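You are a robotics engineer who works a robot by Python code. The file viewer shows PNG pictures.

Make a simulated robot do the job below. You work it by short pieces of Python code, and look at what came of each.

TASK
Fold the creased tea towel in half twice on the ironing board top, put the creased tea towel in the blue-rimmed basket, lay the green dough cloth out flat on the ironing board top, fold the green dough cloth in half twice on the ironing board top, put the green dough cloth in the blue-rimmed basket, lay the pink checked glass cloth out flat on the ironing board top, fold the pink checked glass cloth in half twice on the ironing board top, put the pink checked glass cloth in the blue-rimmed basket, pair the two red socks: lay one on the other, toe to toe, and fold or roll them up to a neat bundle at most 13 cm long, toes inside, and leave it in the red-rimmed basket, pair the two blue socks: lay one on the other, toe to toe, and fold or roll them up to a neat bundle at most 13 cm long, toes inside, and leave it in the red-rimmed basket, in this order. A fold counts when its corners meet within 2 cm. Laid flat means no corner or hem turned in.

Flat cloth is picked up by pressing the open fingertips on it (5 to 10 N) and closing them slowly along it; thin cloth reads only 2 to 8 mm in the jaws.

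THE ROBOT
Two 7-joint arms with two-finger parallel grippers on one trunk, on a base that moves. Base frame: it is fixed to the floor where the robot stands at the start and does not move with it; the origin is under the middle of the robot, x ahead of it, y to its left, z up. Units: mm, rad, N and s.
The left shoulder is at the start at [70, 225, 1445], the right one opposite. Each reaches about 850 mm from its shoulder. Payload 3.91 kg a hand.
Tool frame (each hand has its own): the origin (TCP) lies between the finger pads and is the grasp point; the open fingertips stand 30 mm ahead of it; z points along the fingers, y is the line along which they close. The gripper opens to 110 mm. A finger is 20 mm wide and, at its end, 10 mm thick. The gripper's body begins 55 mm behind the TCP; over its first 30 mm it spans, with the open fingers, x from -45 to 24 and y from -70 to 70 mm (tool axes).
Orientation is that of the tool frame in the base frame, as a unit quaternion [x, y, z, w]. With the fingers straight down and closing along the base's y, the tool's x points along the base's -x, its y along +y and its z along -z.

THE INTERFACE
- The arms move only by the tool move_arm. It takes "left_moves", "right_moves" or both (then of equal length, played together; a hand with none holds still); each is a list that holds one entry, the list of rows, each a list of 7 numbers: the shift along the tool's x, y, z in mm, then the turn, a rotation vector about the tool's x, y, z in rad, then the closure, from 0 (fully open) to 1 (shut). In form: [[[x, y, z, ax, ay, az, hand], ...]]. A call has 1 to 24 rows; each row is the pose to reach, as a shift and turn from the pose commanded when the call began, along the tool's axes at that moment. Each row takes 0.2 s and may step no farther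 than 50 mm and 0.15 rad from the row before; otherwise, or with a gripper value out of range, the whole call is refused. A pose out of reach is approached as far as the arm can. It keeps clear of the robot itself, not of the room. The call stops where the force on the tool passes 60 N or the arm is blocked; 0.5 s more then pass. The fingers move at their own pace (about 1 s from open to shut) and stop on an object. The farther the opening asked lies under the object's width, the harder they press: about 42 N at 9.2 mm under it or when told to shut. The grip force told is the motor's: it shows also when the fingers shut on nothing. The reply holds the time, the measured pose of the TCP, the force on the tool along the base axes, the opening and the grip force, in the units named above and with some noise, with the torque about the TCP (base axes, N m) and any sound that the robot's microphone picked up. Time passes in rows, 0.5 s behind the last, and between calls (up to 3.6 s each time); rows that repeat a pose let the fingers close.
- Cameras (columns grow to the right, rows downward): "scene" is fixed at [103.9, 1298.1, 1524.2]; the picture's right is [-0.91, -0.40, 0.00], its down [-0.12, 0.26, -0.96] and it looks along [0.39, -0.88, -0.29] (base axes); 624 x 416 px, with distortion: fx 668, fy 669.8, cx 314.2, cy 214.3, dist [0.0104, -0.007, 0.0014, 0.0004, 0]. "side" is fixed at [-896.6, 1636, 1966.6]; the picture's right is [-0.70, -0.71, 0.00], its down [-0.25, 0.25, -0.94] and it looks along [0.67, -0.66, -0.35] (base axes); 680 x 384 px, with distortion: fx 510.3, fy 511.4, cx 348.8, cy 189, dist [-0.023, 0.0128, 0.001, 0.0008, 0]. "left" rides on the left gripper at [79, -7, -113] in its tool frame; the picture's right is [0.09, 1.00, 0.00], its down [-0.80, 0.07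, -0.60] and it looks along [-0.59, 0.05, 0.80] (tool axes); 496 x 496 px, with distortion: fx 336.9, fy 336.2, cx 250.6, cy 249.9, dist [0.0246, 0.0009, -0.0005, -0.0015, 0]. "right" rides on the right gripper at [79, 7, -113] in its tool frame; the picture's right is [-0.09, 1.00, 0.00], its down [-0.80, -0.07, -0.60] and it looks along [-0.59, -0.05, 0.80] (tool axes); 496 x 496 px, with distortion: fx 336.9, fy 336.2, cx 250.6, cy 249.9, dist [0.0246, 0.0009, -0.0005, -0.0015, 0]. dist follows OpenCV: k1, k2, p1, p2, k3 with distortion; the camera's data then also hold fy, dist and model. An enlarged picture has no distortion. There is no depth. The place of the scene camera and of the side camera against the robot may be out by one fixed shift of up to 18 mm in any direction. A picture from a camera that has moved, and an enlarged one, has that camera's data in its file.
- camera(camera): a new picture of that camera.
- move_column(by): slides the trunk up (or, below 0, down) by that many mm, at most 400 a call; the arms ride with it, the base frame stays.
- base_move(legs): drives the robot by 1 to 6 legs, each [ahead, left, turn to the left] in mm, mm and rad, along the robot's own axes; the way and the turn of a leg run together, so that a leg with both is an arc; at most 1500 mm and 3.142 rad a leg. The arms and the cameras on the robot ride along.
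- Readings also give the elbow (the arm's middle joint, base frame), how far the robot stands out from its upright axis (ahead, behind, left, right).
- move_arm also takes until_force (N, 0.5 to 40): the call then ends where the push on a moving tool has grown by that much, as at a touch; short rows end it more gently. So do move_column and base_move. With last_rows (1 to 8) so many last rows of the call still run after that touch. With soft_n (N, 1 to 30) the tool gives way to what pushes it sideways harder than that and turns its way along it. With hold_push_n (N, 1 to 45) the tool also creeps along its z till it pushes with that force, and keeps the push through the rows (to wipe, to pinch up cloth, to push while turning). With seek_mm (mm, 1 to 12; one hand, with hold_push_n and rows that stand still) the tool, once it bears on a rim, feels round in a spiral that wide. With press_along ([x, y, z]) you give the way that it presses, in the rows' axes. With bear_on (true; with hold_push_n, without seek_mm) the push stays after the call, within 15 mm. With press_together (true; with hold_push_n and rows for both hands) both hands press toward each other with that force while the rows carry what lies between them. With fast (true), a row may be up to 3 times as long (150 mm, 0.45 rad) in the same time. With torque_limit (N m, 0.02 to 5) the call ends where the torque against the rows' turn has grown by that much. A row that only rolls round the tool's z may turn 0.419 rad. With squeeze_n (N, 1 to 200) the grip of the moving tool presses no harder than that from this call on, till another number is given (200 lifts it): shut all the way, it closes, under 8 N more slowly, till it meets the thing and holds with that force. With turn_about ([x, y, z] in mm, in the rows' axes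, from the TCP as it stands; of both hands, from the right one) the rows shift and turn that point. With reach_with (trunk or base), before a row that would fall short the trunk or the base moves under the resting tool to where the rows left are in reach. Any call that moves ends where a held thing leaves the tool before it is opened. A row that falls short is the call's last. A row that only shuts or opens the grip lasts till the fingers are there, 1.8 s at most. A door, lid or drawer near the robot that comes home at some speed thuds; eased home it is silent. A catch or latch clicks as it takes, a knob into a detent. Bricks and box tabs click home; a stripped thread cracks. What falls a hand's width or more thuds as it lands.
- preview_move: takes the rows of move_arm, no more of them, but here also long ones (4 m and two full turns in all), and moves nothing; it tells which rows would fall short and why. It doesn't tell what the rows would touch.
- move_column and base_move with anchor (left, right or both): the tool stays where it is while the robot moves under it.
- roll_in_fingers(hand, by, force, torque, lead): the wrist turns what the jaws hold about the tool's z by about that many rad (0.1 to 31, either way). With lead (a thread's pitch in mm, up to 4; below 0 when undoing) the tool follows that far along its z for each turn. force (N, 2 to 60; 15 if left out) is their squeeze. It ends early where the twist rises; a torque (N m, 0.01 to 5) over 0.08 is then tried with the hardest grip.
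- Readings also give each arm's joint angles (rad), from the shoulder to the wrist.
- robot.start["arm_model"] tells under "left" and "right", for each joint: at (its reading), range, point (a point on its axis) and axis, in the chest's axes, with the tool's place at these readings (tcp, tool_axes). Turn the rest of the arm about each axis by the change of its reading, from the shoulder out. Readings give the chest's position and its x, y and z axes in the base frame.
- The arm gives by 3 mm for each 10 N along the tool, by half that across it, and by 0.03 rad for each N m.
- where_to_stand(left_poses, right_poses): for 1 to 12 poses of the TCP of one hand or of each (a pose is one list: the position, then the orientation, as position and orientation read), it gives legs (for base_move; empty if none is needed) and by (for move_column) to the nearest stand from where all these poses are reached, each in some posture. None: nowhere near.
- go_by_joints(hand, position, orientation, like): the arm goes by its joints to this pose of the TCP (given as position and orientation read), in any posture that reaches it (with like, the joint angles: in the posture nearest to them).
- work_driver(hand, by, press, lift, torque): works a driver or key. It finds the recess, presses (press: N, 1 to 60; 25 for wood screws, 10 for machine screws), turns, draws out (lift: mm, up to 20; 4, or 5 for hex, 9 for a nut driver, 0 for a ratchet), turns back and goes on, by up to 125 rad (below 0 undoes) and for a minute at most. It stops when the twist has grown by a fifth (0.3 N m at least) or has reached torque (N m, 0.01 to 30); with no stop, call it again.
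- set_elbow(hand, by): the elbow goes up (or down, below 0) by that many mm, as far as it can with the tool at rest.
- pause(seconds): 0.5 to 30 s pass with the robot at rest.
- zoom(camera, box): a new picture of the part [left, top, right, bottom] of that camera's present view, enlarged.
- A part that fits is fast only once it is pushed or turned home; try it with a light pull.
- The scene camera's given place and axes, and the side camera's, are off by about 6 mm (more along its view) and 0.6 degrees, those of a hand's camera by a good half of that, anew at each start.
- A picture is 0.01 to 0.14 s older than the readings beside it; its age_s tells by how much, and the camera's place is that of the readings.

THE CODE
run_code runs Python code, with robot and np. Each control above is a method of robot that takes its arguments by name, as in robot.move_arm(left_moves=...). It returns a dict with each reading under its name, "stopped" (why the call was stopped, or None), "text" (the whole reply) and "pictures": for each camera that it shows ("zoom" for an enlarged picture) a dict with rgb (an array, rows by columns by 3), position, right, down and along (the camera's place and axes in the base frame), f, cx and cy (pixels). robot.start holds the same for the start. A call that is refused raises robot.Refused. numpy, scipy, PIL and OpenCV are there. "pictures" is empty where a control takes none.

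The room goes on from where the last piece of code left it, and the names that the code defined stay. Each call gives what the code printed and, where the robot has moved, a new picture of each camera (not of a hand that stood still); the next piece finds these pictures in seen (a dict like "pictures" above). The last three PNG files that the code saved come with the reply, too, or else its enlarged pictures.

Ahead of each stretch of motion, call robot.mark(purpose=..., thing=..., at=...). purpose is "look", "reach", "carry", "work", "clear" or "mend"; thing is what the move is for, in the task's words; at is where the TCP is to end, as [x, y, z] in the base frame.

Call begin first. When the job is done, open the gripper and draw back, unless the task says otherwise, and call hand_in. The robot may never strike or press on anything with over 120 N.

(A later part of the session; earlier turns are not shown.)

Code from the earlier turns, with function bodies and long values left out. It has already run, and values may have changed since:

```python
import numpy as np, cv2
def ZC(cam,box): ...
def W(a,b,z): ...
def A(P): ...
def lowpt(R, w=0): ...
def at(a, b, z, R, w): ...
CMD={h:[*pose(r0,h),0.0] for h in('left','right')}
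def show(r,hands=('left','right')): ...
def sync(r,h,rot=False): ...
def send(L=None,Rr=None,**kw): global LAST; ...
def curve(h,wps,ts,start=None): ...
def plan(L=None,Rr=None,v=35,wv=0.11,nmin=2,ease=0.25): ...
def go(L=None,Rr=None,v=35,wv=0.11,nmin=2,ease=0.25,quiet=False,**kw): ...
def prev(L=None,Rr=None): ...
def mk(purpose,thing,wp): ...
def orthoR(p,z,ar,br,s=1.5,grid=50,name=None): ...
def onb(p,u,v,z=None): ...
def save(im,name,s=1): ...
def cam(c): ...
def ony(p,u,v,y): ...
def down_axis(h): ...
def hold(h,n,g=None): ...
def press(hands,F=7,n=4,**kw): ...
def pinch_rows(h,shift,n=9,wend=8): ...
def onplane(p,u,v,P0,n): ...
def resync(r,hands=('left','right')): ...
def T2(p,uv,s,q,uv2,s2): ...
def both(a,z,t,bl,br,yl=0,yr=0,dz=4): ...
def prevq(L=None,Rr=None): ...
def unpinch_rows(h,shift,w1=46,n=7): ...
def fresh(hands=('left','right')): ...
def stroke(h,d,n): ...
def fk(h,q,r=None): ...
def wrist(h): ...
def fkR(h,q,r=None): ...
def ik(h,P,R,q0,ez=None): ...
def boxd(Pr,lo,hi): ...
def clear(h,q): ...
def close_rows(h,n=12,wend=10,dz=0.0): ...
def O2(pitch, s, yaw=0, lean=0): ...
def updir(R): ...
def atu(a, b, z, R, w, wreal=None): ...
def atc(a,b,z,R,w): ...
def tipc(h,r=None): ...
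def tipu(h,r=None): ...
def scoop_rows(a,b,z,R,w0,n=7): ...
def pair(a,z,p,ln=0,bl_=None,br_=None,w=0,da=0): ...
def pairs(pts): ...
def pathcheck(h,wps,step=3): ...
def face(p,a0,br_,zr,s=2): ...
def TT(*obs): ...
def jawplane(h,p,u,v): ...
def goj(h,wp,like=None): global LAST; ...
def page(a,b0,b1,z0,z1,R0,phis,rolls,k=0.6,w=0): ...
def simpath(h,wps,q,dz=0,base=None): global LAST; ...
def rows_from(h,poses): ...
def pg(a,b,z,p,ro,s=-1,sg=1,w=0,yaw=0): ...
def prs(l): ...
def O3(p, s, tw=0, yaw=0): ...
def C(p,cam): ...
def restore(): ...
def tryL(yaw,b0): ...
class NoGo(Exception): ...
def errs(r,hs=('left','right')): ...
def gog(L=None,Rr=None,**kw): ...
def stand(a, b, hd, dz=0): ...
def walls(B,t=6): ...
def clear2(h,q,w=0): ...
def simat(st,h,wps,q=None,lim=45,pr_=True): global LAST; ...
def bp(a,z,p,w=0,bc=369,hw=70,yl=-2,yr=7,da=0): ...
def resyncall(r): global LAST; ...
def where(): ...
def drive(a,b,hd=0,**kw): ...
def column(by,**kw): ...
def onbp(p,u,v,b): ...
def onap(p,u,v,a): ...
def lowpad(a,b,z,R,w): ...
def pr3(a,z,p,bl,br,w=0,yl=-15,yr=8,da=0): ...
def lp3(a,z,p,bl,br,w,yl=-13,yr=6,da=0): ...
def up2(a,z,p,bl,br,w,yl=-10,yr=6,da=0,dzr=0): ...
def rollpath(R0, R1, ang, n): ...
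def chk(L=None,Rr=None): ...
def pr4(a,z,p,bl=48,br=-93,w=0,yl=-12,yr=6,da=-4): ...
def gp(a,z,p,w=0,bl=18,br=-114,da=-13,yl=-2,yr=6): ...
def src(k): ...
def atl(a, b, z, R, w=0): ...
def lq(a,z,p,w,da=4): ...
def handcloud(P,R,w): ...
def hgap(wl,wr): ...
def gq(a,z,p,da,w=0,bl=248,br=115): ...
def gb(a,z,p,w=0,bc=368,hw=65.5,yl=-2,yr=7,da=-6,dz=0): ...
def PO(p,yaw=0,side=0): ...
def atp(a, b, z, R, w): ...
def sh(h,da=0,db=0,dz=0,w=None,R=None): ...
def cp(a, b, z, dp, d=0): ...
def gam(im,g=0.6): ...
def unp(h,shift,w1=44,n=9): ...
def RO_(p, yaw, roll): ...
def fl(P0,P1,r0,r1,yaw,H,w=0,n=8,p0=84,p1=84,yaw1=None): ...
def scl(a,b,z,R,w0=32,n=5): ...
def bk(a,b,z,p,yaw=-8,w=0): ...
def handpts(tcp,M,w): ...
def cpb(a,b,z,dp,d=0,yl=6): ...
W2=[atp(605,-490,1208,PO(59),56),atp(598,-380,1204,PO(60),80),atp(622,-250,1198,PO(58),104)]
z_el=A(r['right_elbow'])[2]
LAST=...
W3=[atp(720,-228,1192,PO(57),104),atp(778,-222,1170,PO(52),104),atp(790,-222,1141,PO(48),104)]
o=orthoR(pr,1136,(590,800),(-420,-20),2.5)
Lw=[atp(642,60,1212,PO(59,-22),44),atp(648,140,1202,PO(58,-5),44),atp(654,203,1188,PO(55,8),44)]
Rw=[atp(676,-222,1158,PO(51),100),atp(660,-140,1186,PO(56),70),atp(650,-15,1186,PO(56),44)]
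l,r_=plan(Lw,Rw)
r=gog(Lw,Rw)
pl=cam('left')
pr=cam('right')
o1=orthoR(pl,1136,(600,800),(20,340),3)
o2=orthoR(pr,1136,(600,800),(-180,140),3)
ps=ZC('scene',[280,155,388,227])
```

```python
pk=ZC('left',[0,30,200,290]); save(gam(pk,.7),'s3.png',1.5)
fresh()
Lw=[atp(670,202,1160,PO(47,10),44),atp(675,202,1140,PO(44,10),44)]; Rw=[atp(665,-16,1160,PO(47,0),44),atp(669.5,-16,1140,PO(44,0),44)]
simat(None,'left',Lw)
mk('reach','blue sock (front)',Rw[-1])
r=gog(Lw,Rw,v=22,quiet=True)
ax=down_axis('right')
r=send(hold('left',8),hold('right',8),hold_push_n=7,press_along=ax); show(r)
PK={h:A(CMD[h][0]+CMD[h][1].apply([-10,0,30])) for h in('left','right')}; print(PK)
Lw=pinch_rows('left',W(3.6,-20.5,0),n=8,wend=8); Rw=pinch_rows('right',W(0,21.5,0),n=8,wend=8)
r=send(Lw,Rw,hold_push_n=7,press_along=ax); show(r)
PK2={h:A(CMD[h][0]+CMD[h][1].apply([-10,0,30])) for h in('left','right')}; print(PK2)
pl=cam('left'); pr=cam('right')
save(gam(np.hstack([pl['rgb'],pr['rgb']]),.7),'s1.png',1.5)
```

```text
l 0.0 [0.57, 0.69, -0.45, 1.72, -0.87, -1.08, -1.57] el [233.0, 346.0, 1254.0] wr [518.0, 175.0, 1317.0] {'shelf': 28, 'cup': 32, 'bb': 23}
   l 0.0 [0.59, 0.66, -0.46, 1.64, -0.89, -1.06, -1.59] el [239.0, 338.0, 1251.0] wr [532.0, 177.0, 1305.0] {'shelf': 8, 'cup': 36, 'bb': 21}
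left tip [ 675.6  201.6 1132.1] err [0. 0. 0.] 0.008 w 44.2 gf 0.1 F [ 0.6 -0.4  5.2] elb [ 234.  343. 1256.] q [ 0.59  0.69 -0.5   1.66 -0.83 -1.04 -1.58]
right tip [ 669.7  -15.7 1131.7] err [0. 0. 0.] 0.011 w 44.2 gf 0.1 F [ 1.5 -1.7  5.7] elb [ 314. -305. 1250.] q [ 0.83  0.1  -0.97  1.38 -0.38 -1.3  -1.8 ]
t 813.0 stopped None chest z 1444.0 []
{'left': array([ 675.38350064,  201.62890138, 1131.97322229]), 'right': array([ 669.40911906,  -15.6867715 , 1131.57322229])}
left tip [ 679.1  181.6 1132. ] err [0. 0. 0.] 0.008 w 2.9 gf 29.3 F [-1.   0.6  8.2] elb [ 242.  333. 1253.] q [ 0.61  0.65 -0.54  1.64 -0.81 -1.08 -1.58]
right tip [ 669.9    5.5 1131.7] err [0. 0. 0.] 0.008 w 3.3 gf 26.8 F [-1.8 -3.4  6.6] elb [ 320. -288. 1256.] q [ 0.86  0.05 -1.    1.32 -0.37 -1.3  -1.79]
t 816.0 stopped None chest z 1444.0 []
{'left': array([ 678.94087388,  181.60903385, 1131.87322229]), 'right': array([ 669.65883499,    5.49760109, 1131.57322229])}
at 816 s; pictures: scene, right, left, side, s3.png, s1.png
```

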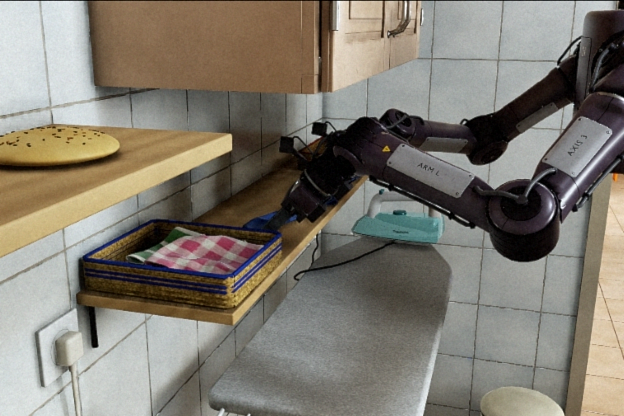

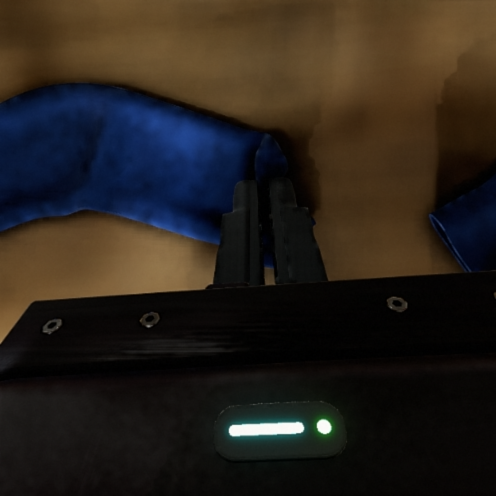

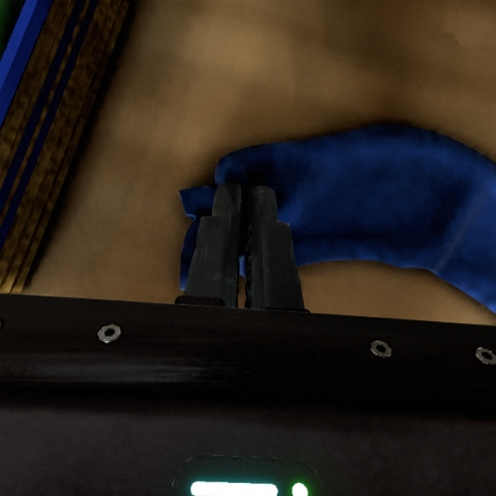

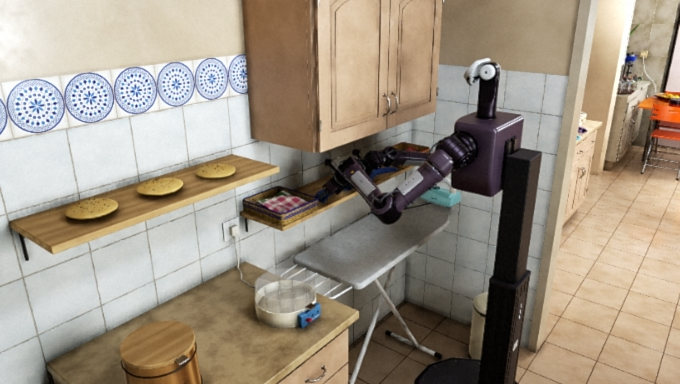

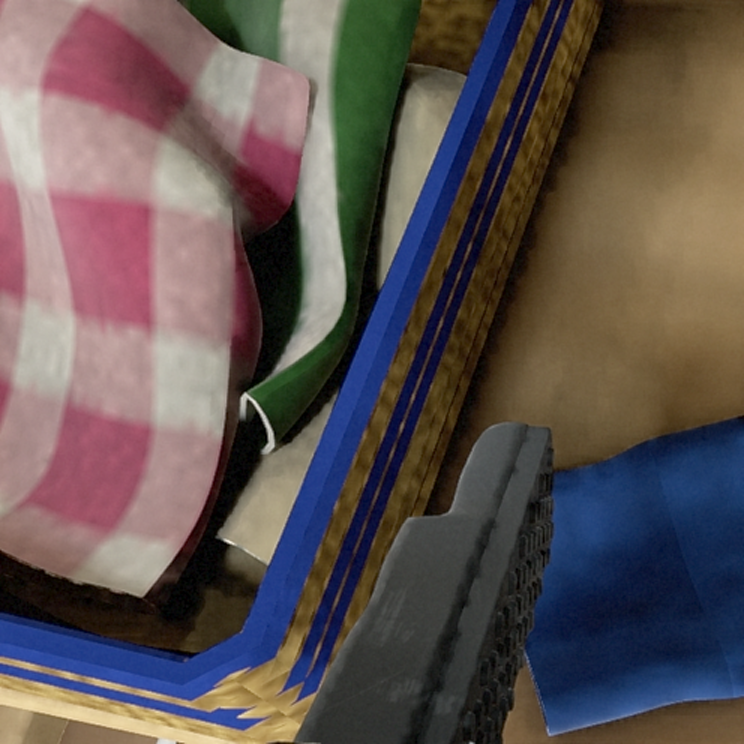

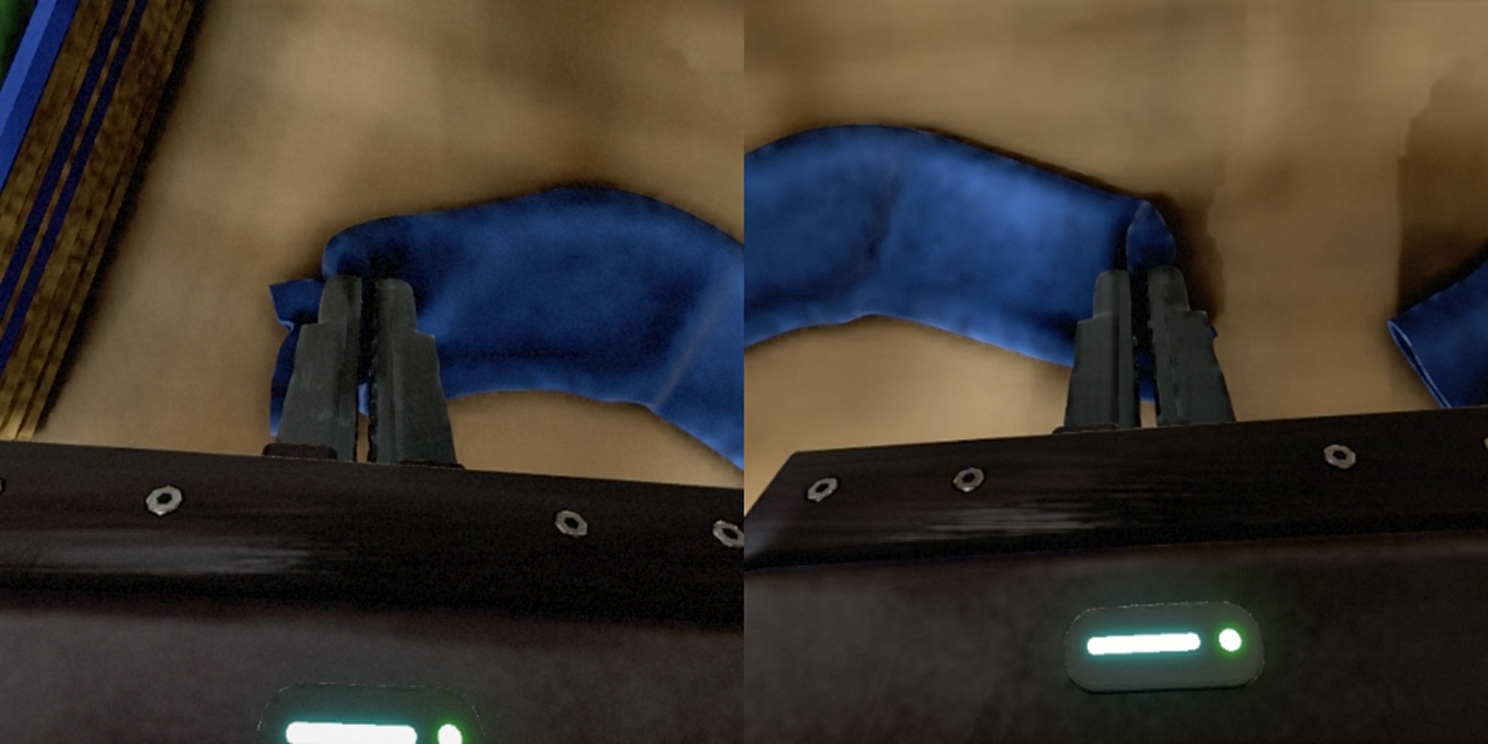

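```python
show(LAST)
p1=ZC('scene',[250,140,400,240]); save(gam(p1,0.7),'a.png',1)
p2=cam('left'); p3=cam('right')
save(np.hstack([gam(p2,0.7),gam(p3,0.7)]),'b.png',1.5)
for h in ('left','right'): print(h,A(CMD[h][0]),CMD[h][2])
```

```text
left tip [ 679.1  181.6 1132. ] err [0. 0. 0.] 0.008 w 2.9 gf 29.3 F [-1.   0.6  8.2] elb [ 242.  333. 1253.] q [ 0.61  0.65 -0.54  1.64 -0.81 -1.08 -1.58]
right tip [ 669.9    5.5 1131.7] err [0. 0. 0.] 0.008 w 3.3 gf 26.8 F [-1.8 -3.4  6.6] elb [ 320. -288. 1256.] q [ 0.86  0.05 -1.    1.32 -0.37 -1.3  -1.79]
t 816.0 stopped None chest z 1444.0 []
left [ 665.50183953  179.2393695  1160.4       ] 1.0
right [ 656.01248188    5.49760109 1160.1       ] 1.0
at 816 s; pictures: a.png, b.png
```

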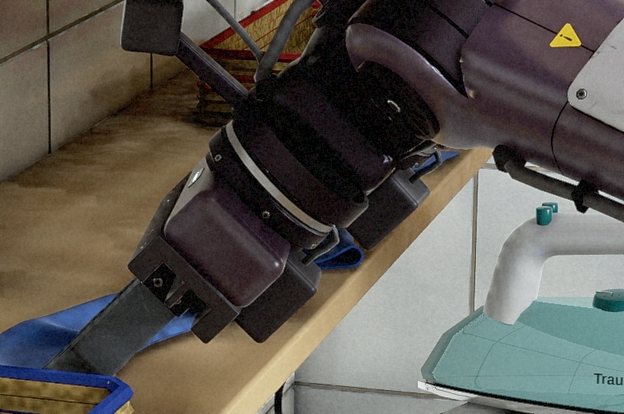

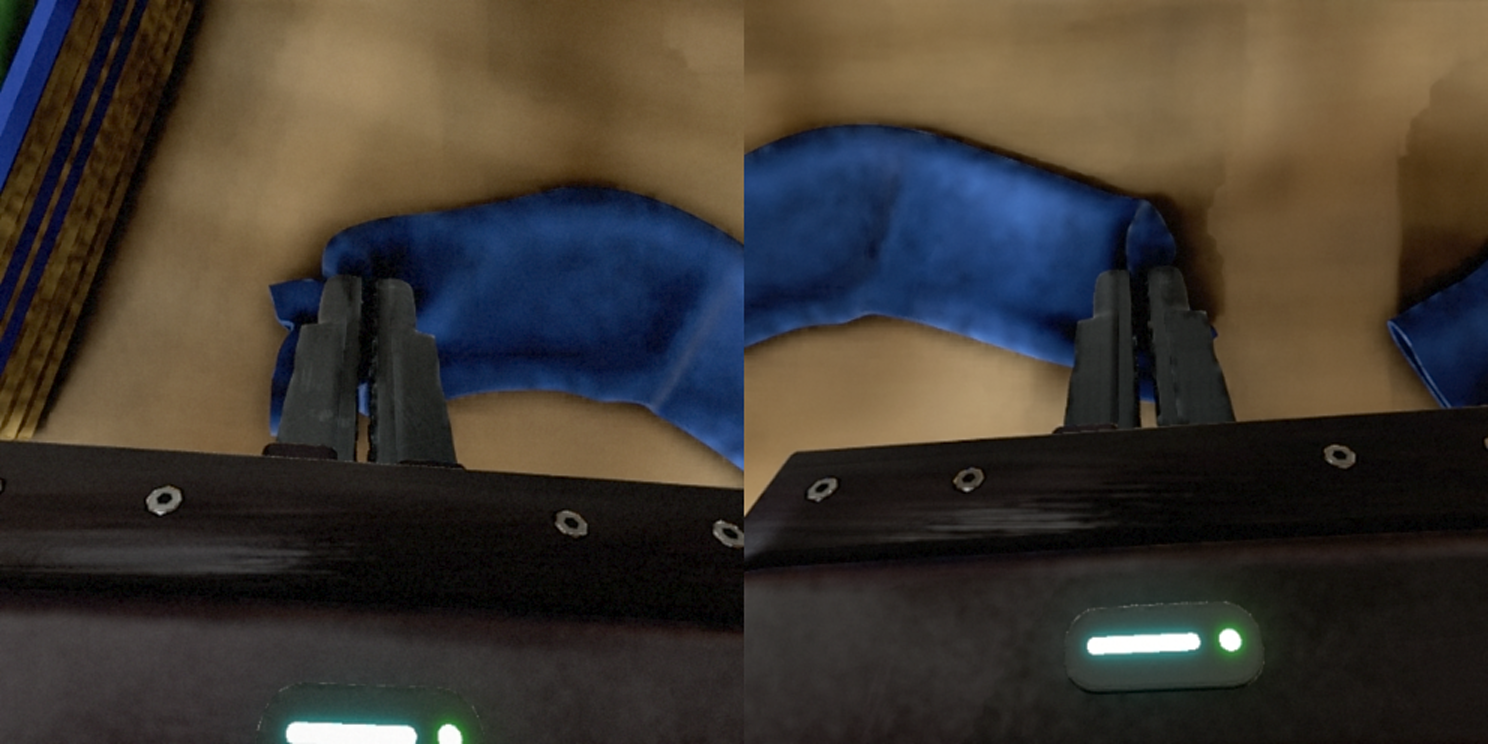

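```python
def cb(f,a,z,dp):
    # f: share of the sideways way; a: offset ahead of the straight way
    L=atp(678.9-18*f+a,181.6-324.5*f,z,PO(44+min(dp,20),10),0)
    R_=atp(669.7-19.5*f+a,5.5-322.5*f,z,PO(44+dp,0),0)
    return L,R_
path=[cb(0,0,1145,2),cb(0.02,2,1168,9),cb(0.15,8,1195,18),cb(0.5,16,1205,22),cb(0.88,24,1205,22),cb(1,25,1198,22)]
land=[cb(1,13,1180,21),cb(1,4,1160,13),cb(1,0,1144,4)]
Lp=[p[0] for p in path+land]; Rp=[p[1] for p in path+land]
simat(None,'left',Lp); simat(None,'right',Rp)
print([hgap(l,r) for l,r in zip(Lp,Rp)])
print(prevq(Lp,Rp))
```

```text
l 0.0 [0.62, 0.66, -0.54, 1.65, -0.8, -1.08, -1.59] el [243.0, 336.0, 1256.0] wr [530.0, 155.0, 1305.0] {'shelf': 13, 'cup': 40, 'bb': 31}
   l 0.0 [0.64, 0.75, -0.67, 1.75, -0.58, -1.08, -1.64] el [236.0, 356.0, 1270.0] wr [514.0, 146.0, 1309.0] {'shelf': 36}
   l 0.0 [0.8, 0.8, -1.0, 1.82, -0.2, -1.14, -1.71] el [254.0, 364.0, 1298.0] wr [498.0, 100.0, 1307.0] {}
   l 0.0 [1.02, 0.54, -1.29, 1.71, -0.07, -1.32, -1.68] el [317.0, 299.0, 1309.0] wr [496.0, -14.0, 1311.0] {'cup': 40}
   l 0.0 [1.11, 0.18, -1.4, 1.44, -0.03, -1.42, -1.64] el [356.0, 194.0, 1315.0] wr [497.0, -138.0, 1311.0] {'cup': 40}
   l 0.0 [1.13, 0.05, -1.43, 1.31, -0.01, -1.42, -1.62] el [359.0, 157.0, 1318.0] wr [496.0, -177.0, 1304.0] {}
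   l 0.0 [1.12, 0.06, -1.49, 1.33, 0.02, -1.43, -1.59] el [357.0, 160.0, 1314.0] wr [484.0, -177.0, 1286.0] {}
   l 0.0 [1.02, 0.05, -1.34, 1.32, -0.05, -1.43, -1.65] el [345.0, 157.0, 1290.0] wr [489.0, -174.0, 1288.0] {'shelf': 28}
   l 0.0 [0.92, -0.0, -1.13, 1.28, -0.15, -1.43, -1.75] el [329.0, 142.0, 1268.0] wr [507.0, -170.0, 1299.0] {'shelf': 12}
   r 0.0 [0.87, 0.06, -1.01, 1.33, -0.36, -1.3, -1.79] el [323.0, -289.0, 1260.0] wr [518.0, 5.0, 1305.0] {'shelf': 13}
   r 0.0 [0.94, 0.14, -1.14, 1.43, -0.27, -1.29, -1.74] el [331.0, -315.0, 1274.0] wr [502.0, -1.0, 1308.0] {'shelf': 36}
   r 0.0 [1.03, 0.34, -1.32, 1.6, -0.12, -1.26, -1.69] el [336.0, -371.0, 1301.0] wr [485.0, -43.0, 1307.0] {}
   r 0.0 [1.02, 0.69, -1.33, 1.82, -0.06, -1.12, -1.7] el [295.0, -465.0, 1322.0] wr [479.0, -156.0, 1304.0] {'cup': 44}
   r 0.0 [0.99, 1.02, -1.26, 1.9, -0.15, -0.87, -1.61] el [232.0, -535.0, 1354.0] wr [480.0, -278.0, 1304.0] {'cup': 44}
   r 0.0 [0.97, 1.11, -1.27, 1.89, -0.13, -0.77, -1.62] el [212.0, -549.0, 1364.0] wr [478.0, -317.0, 1297.0] {'rb': 40}
   r 0.0 [0.94, 1.12, -1.29, 1.91, -0.08, -0.77, -1.63] el [206.0, -551.0, 1362.0] wr [468.0, -317.0, 1282.0] {'rb': 44}
   r 0.0 [0.96, 1.1, -1.23, 1.88, -0.38, -0.76, -1.46] el [214.0, -548.0, 1362.0] wr [475.0, -317.0, 1288.0] {'shelf': 28, 'rb': 43}
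   r 0.0 [1.01, 1.03, -1.17, 1.8, -0.7, -0.71, -1.3] el [233.0, -537.0, 1360.0] wr [493.0, -317.0, 1299.0] {'shelf': 12, 'cup': 44, 'rb': 37}
[19, 18, 18, 17, 16, 16, 17, 17, 17]
ok
at 816 s; pictures: scene, side
```

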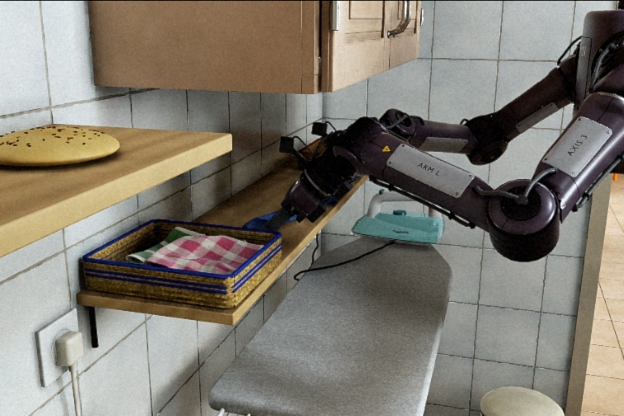

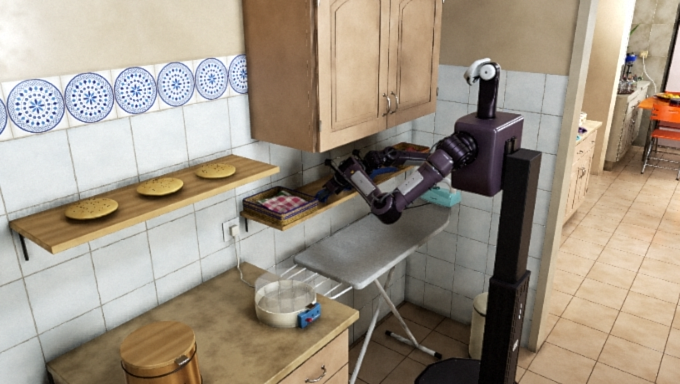

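```python
mk('carry','blue sock',Rp[-1])
r=gog(Lp[:2],Rp[:2],v=22,wv=0.08) if False else gog(Lp,Rp,v=26,wv=0.08)
p2=cam('left'); p3=cam('right')
save(np.hstack([gam(p2,0.7),gam(p3,0.7)]),'b.png',1.5)
p1=ZC('scene',[280,150,390,224]); save(gam(p1,0.7),'a.png',1)
```

```text
left tip [ 660.7 -143.3 1141.4] err [-0.2 -0.3 -2.6] 0.003 w 2.9 gf 28.9 F [-0.5  2.1  1.7] elb [ 326.  146. 1263.] q [ 0.9   0.01 -1.15  1.32 -0.06 -1.45 -1.82]
right tip [ 649.8 -316.3 1139.2] err [-0.4  0.7 -4.8] 0.004 w 3.3 gf 27.1 F [-0.8 -1.4 -1.5] elb [ 230. -539. 1358.] q [ 0.99  1.04 -1.16  1.83 -0.68 -0.74 -1.3 ]
t 821.6 stopped None chest z 1443.6 []
at 822 s; pictures: scene, right, left, side, b.png, a.png
```

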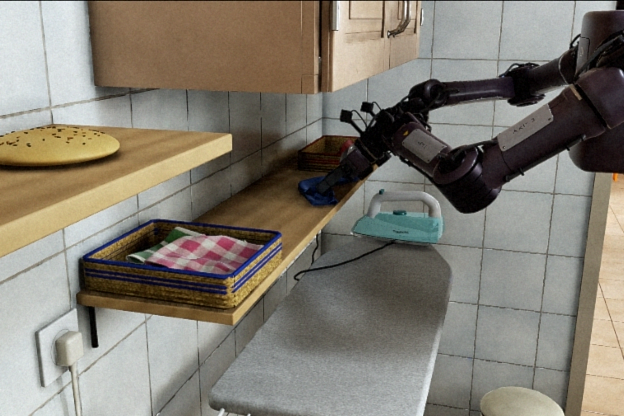

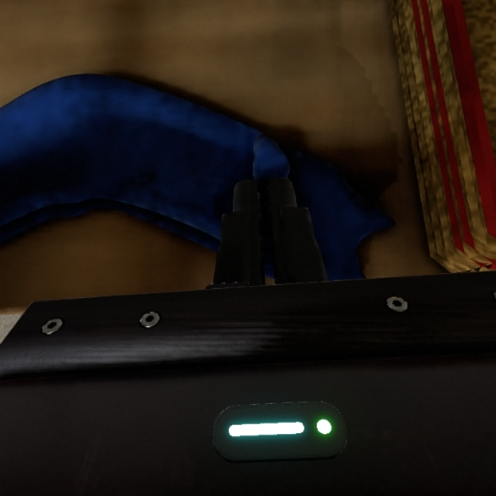

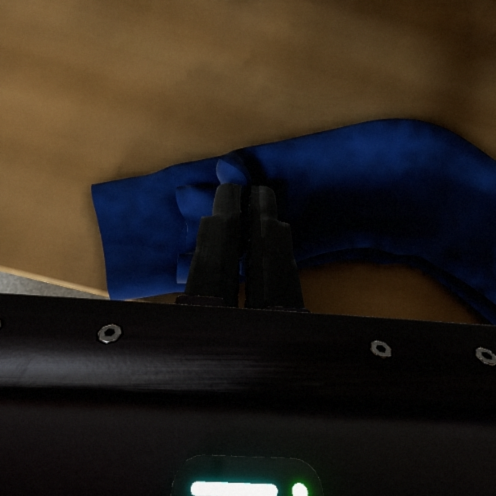

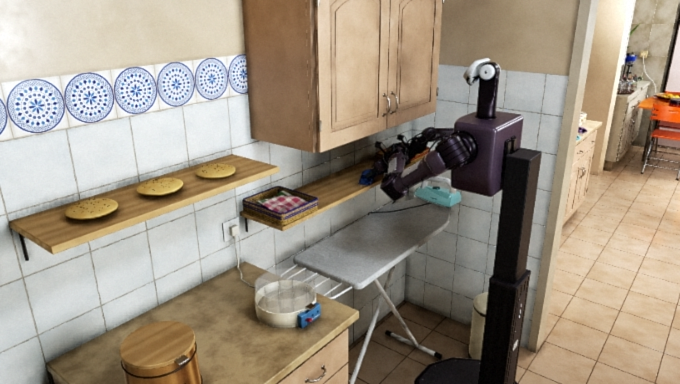

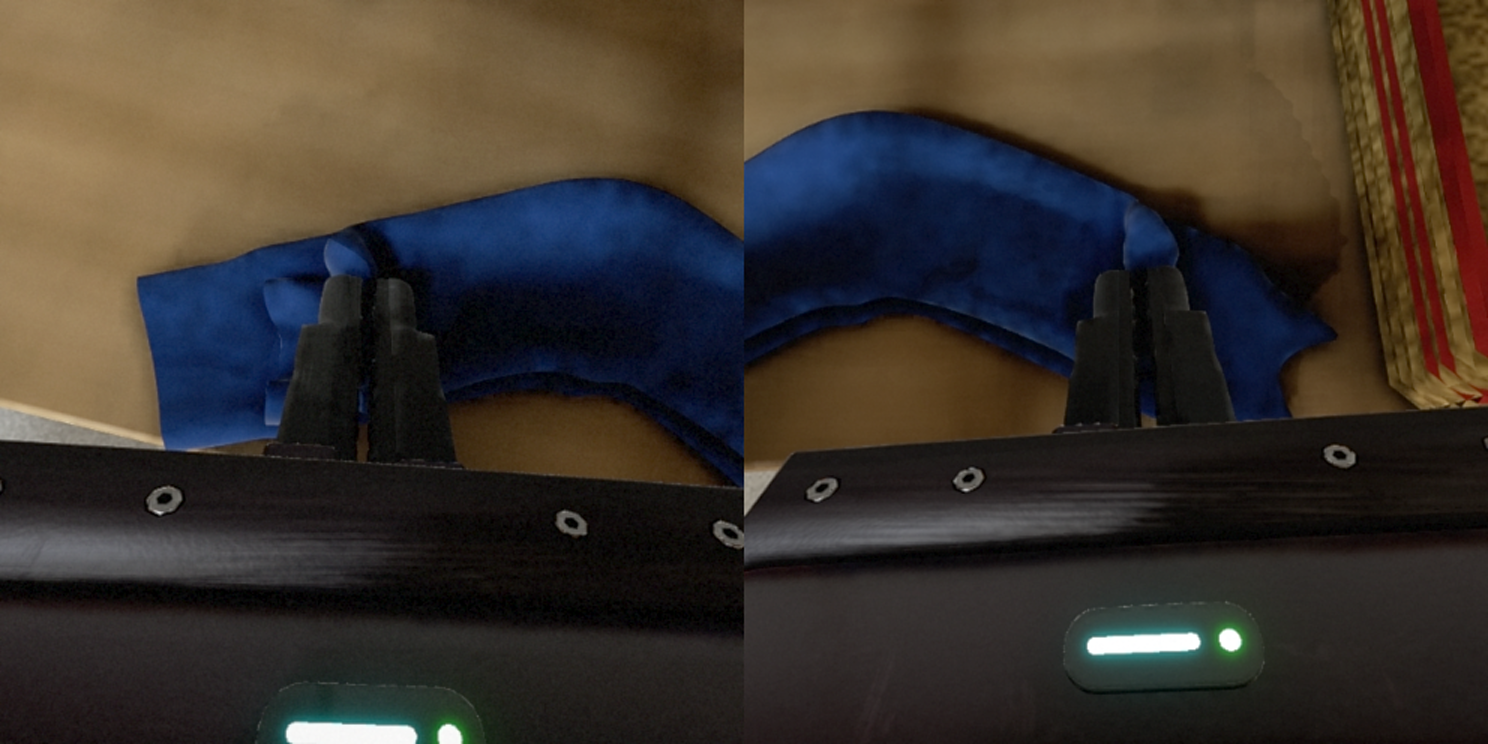

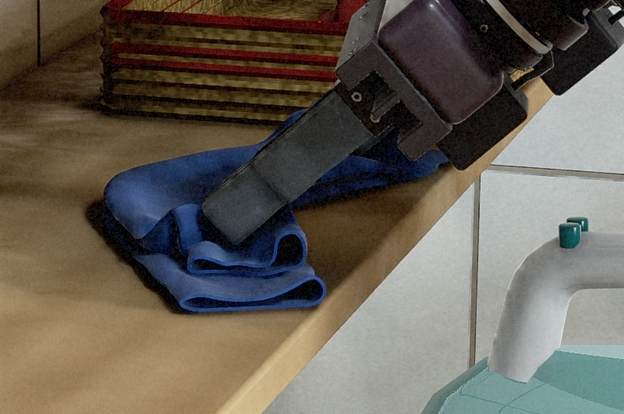

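```python
L_,R_=cb(1,-1,1137.5,0)
mk('carry','blue sock',R_)
r=gog([L_],[R_],v=8,wv=0.05,quiet=True)
fresh()
r=send(hold('left',4),hold('right',4),hold_push_n=4,press_along=down_axis('right')); show(r)
mk('work','blue sock',CMD['right'])
r=send(unp('left',W(-4,22,0),w1=49),unp('right',W(0,-22.5,0),w1=49),hold_push_n=4,press_along=down_axis('right')); show(r)
p2=cam('left'); p3=cam('right')
save(np.hstack([gam(p2,0.6),gam(p3,0.6)]),'b.png',1.5)
p1=ZC('scene',[280,150,390,224]); save(gam(p1,0.7),'a.png',1)
```

```text
left tip [ 659.2 -143.  1134.3] err [0. 0. 0.] 0.007 w 2.9 gf 29.3 F [0.3 0.2 3.1] elb [ 321.  136. 1257.] q [ 0.86 -0.02 -1.06  1.28 -0.1  -1.45 -1.86]
right tip [ 648.6 -316.3 1133.4] err [0. 0. 0.] 0.01 w 3.3 gf 26.9 F [-1.7 -1.6  3.9] elb [ 239. -533. 1356.] q [ 1.01  1.   -1.14  1.78 -0.8  -0.7  -1.25]
t 823.3 stopped None chest z 1443.6 []
left tip [ 655.1 -121.  1134.2] err [0. 0. 0.] 0.004 w 49.1 gf 0.0 F [1.3 0.4 4.8] elb [ 315.  156. 1247.] q [ 0.83  0.04 -1.03  1.37 -0.13 -1.46 -1.86]
right tip [ 648.5 -336.7 1133.2] err [0. 0. 0.] 0.009 w 48.8 gf 0.1 F [-3.   2.1  3.1] elb [ 229. -541. 1361.] q [ 1.    1.05 -1.13  1.77 -0.78 -0.65 -1.28]
t 826.7 stopped None chest z 1443.6 []
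at 828 s; pictures: scene, right, left, side, b.png, a.png
```

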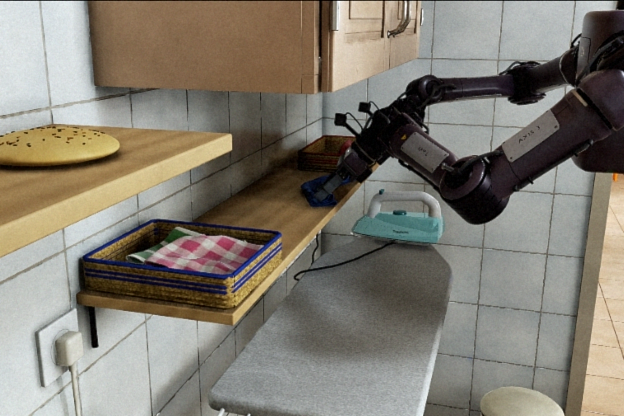

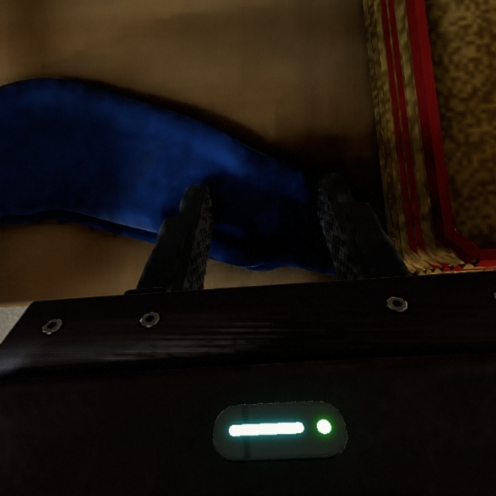

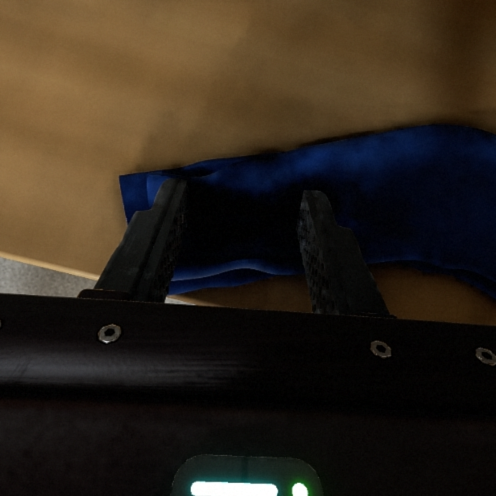

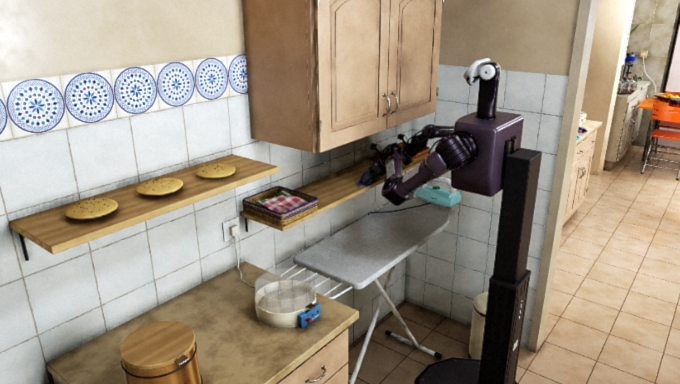

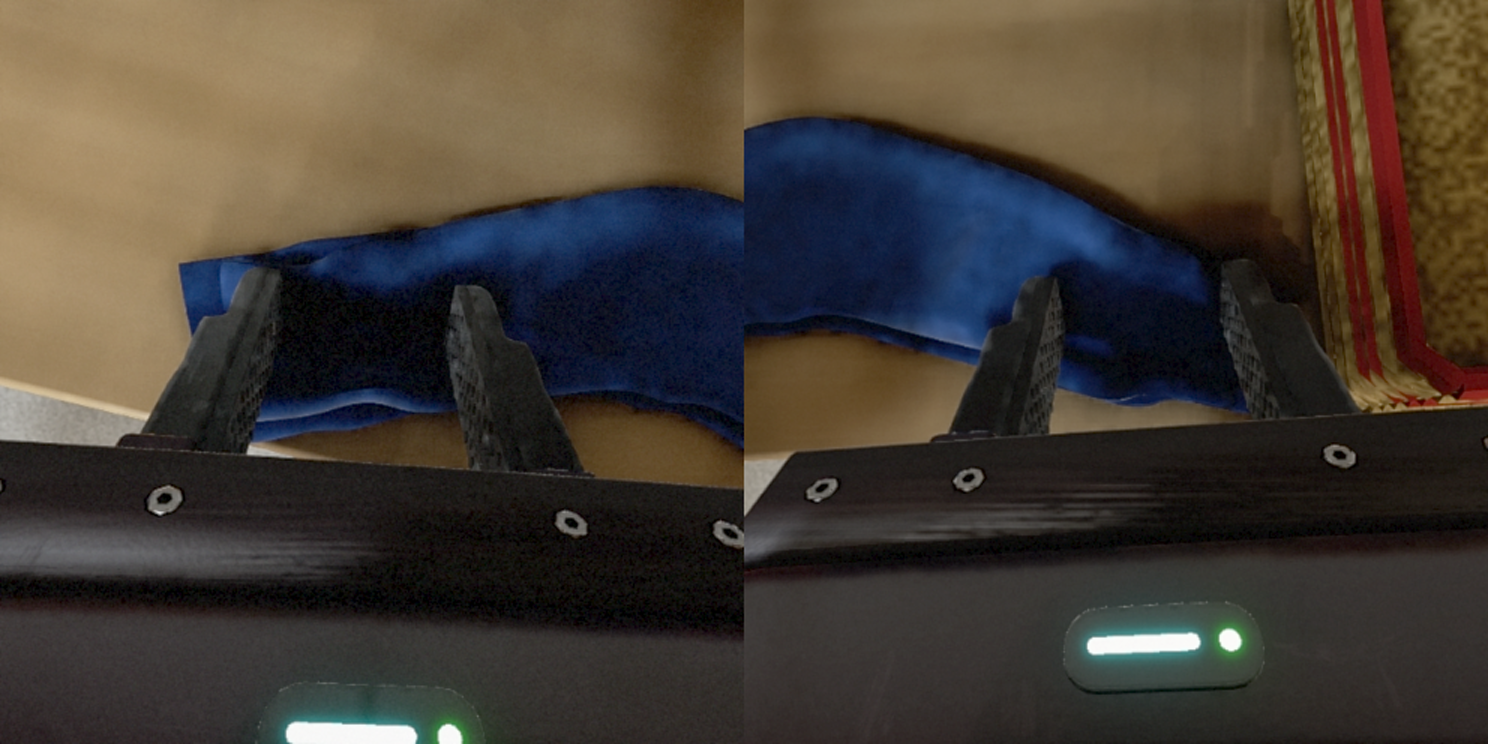

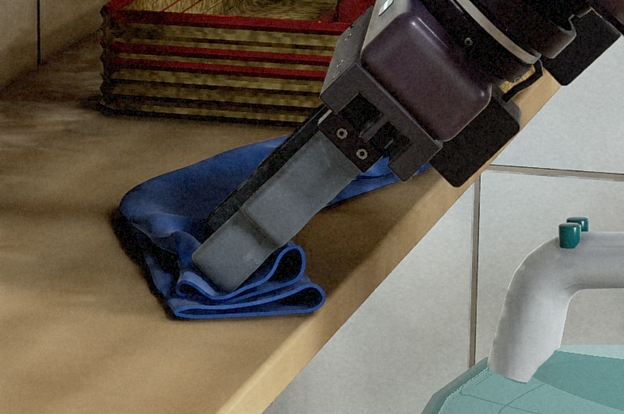

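```python
def ov(p,z=1135,ar=(570,790),br=(-420,-40),s=3,g=0.55):
    q=dict(p); q['rgb']=gam(p,g); return orthoR(q,z,ar,br,s)
o1=ov(p2); o2=ov(p3)
save(np.vstack([o1,o2]) if o1.shape[1]>o1.shape[0] else np.hstack([o1,o2]),'a.png',1)
print(o1.shape)
print(onb(p2,120,175,1134),onb(p2,150,175,1137),onb(p2,440,125,1136),onb(p3,40,78,1136),onb(p3,50,218,1136))
```

```text
(660, 1140, 3)
[ 664.1  -59.3 1134. ] [ 666.9  -73.6 1137. ] [ 730.1 -205.9 1136. ] [ 733.4 -222.7 1136. ] [ 656.2 -228.8 1136. ]
at 828 s; pictures: a.png
```

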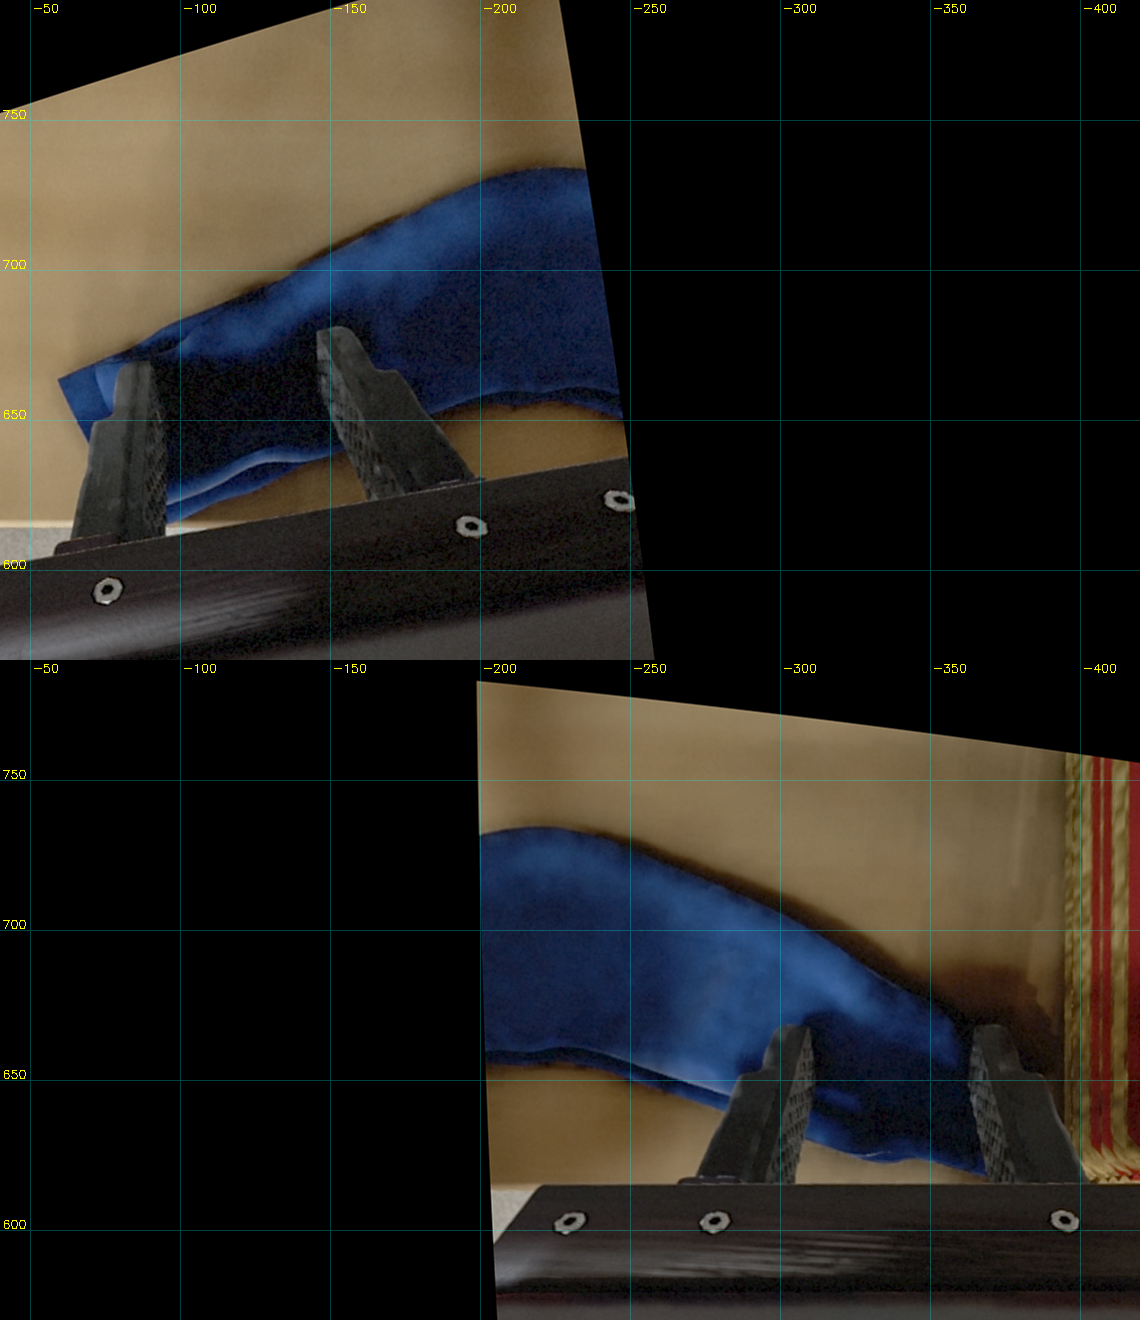

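```python
fresh()
n=9
s_=(1-np.cos(np.pi*np.arange(1,n+1)/n))/2
Lr=[sh('left',-25*f,0,0) for f in s_]; Rr_=[sh('right',-33.5*f,0,0) for f in s_]
mk('work','blue socks',Rr_[-1])
r=send(Lr,Rr_,hold_push_n=4.5,press_along=down_axis('right')); show(r)
p2=cam('left'); p3=cam('right')
save(np.vstack([ov(p2),ov(p3)]),'b.png',1)
p1=ZC('scene',[290,155,390,222]); save(gam(p1,0.7),'a.png',1)
```

```text
left tip [ 630.7 -121.  1134.1] err [0. 0. 0.] 0.004 w 49.1 gf 0.0 F [ 0.3 -0.3  4. ] elb [ 309.  166. 1240.] q [ 0.8   0.08 -1.06  1.46 -0.12 -1.51 -1.83]
right tip [ 616.1 -338.2 1133.1] err [0. 0. 0.] 0.009 w 48.8 gf 0.0 F [ 0.4 -1.   4.7] elb [ 208. -554. 1368.] q [ 0.96  1.13 -1.13  1.9  -0.77 -0.68 -1.24]
t 830.1 stopped None chest z 1443.6 []
at 830 s; pictures: scene, right, left, side, b.png, a.png
```

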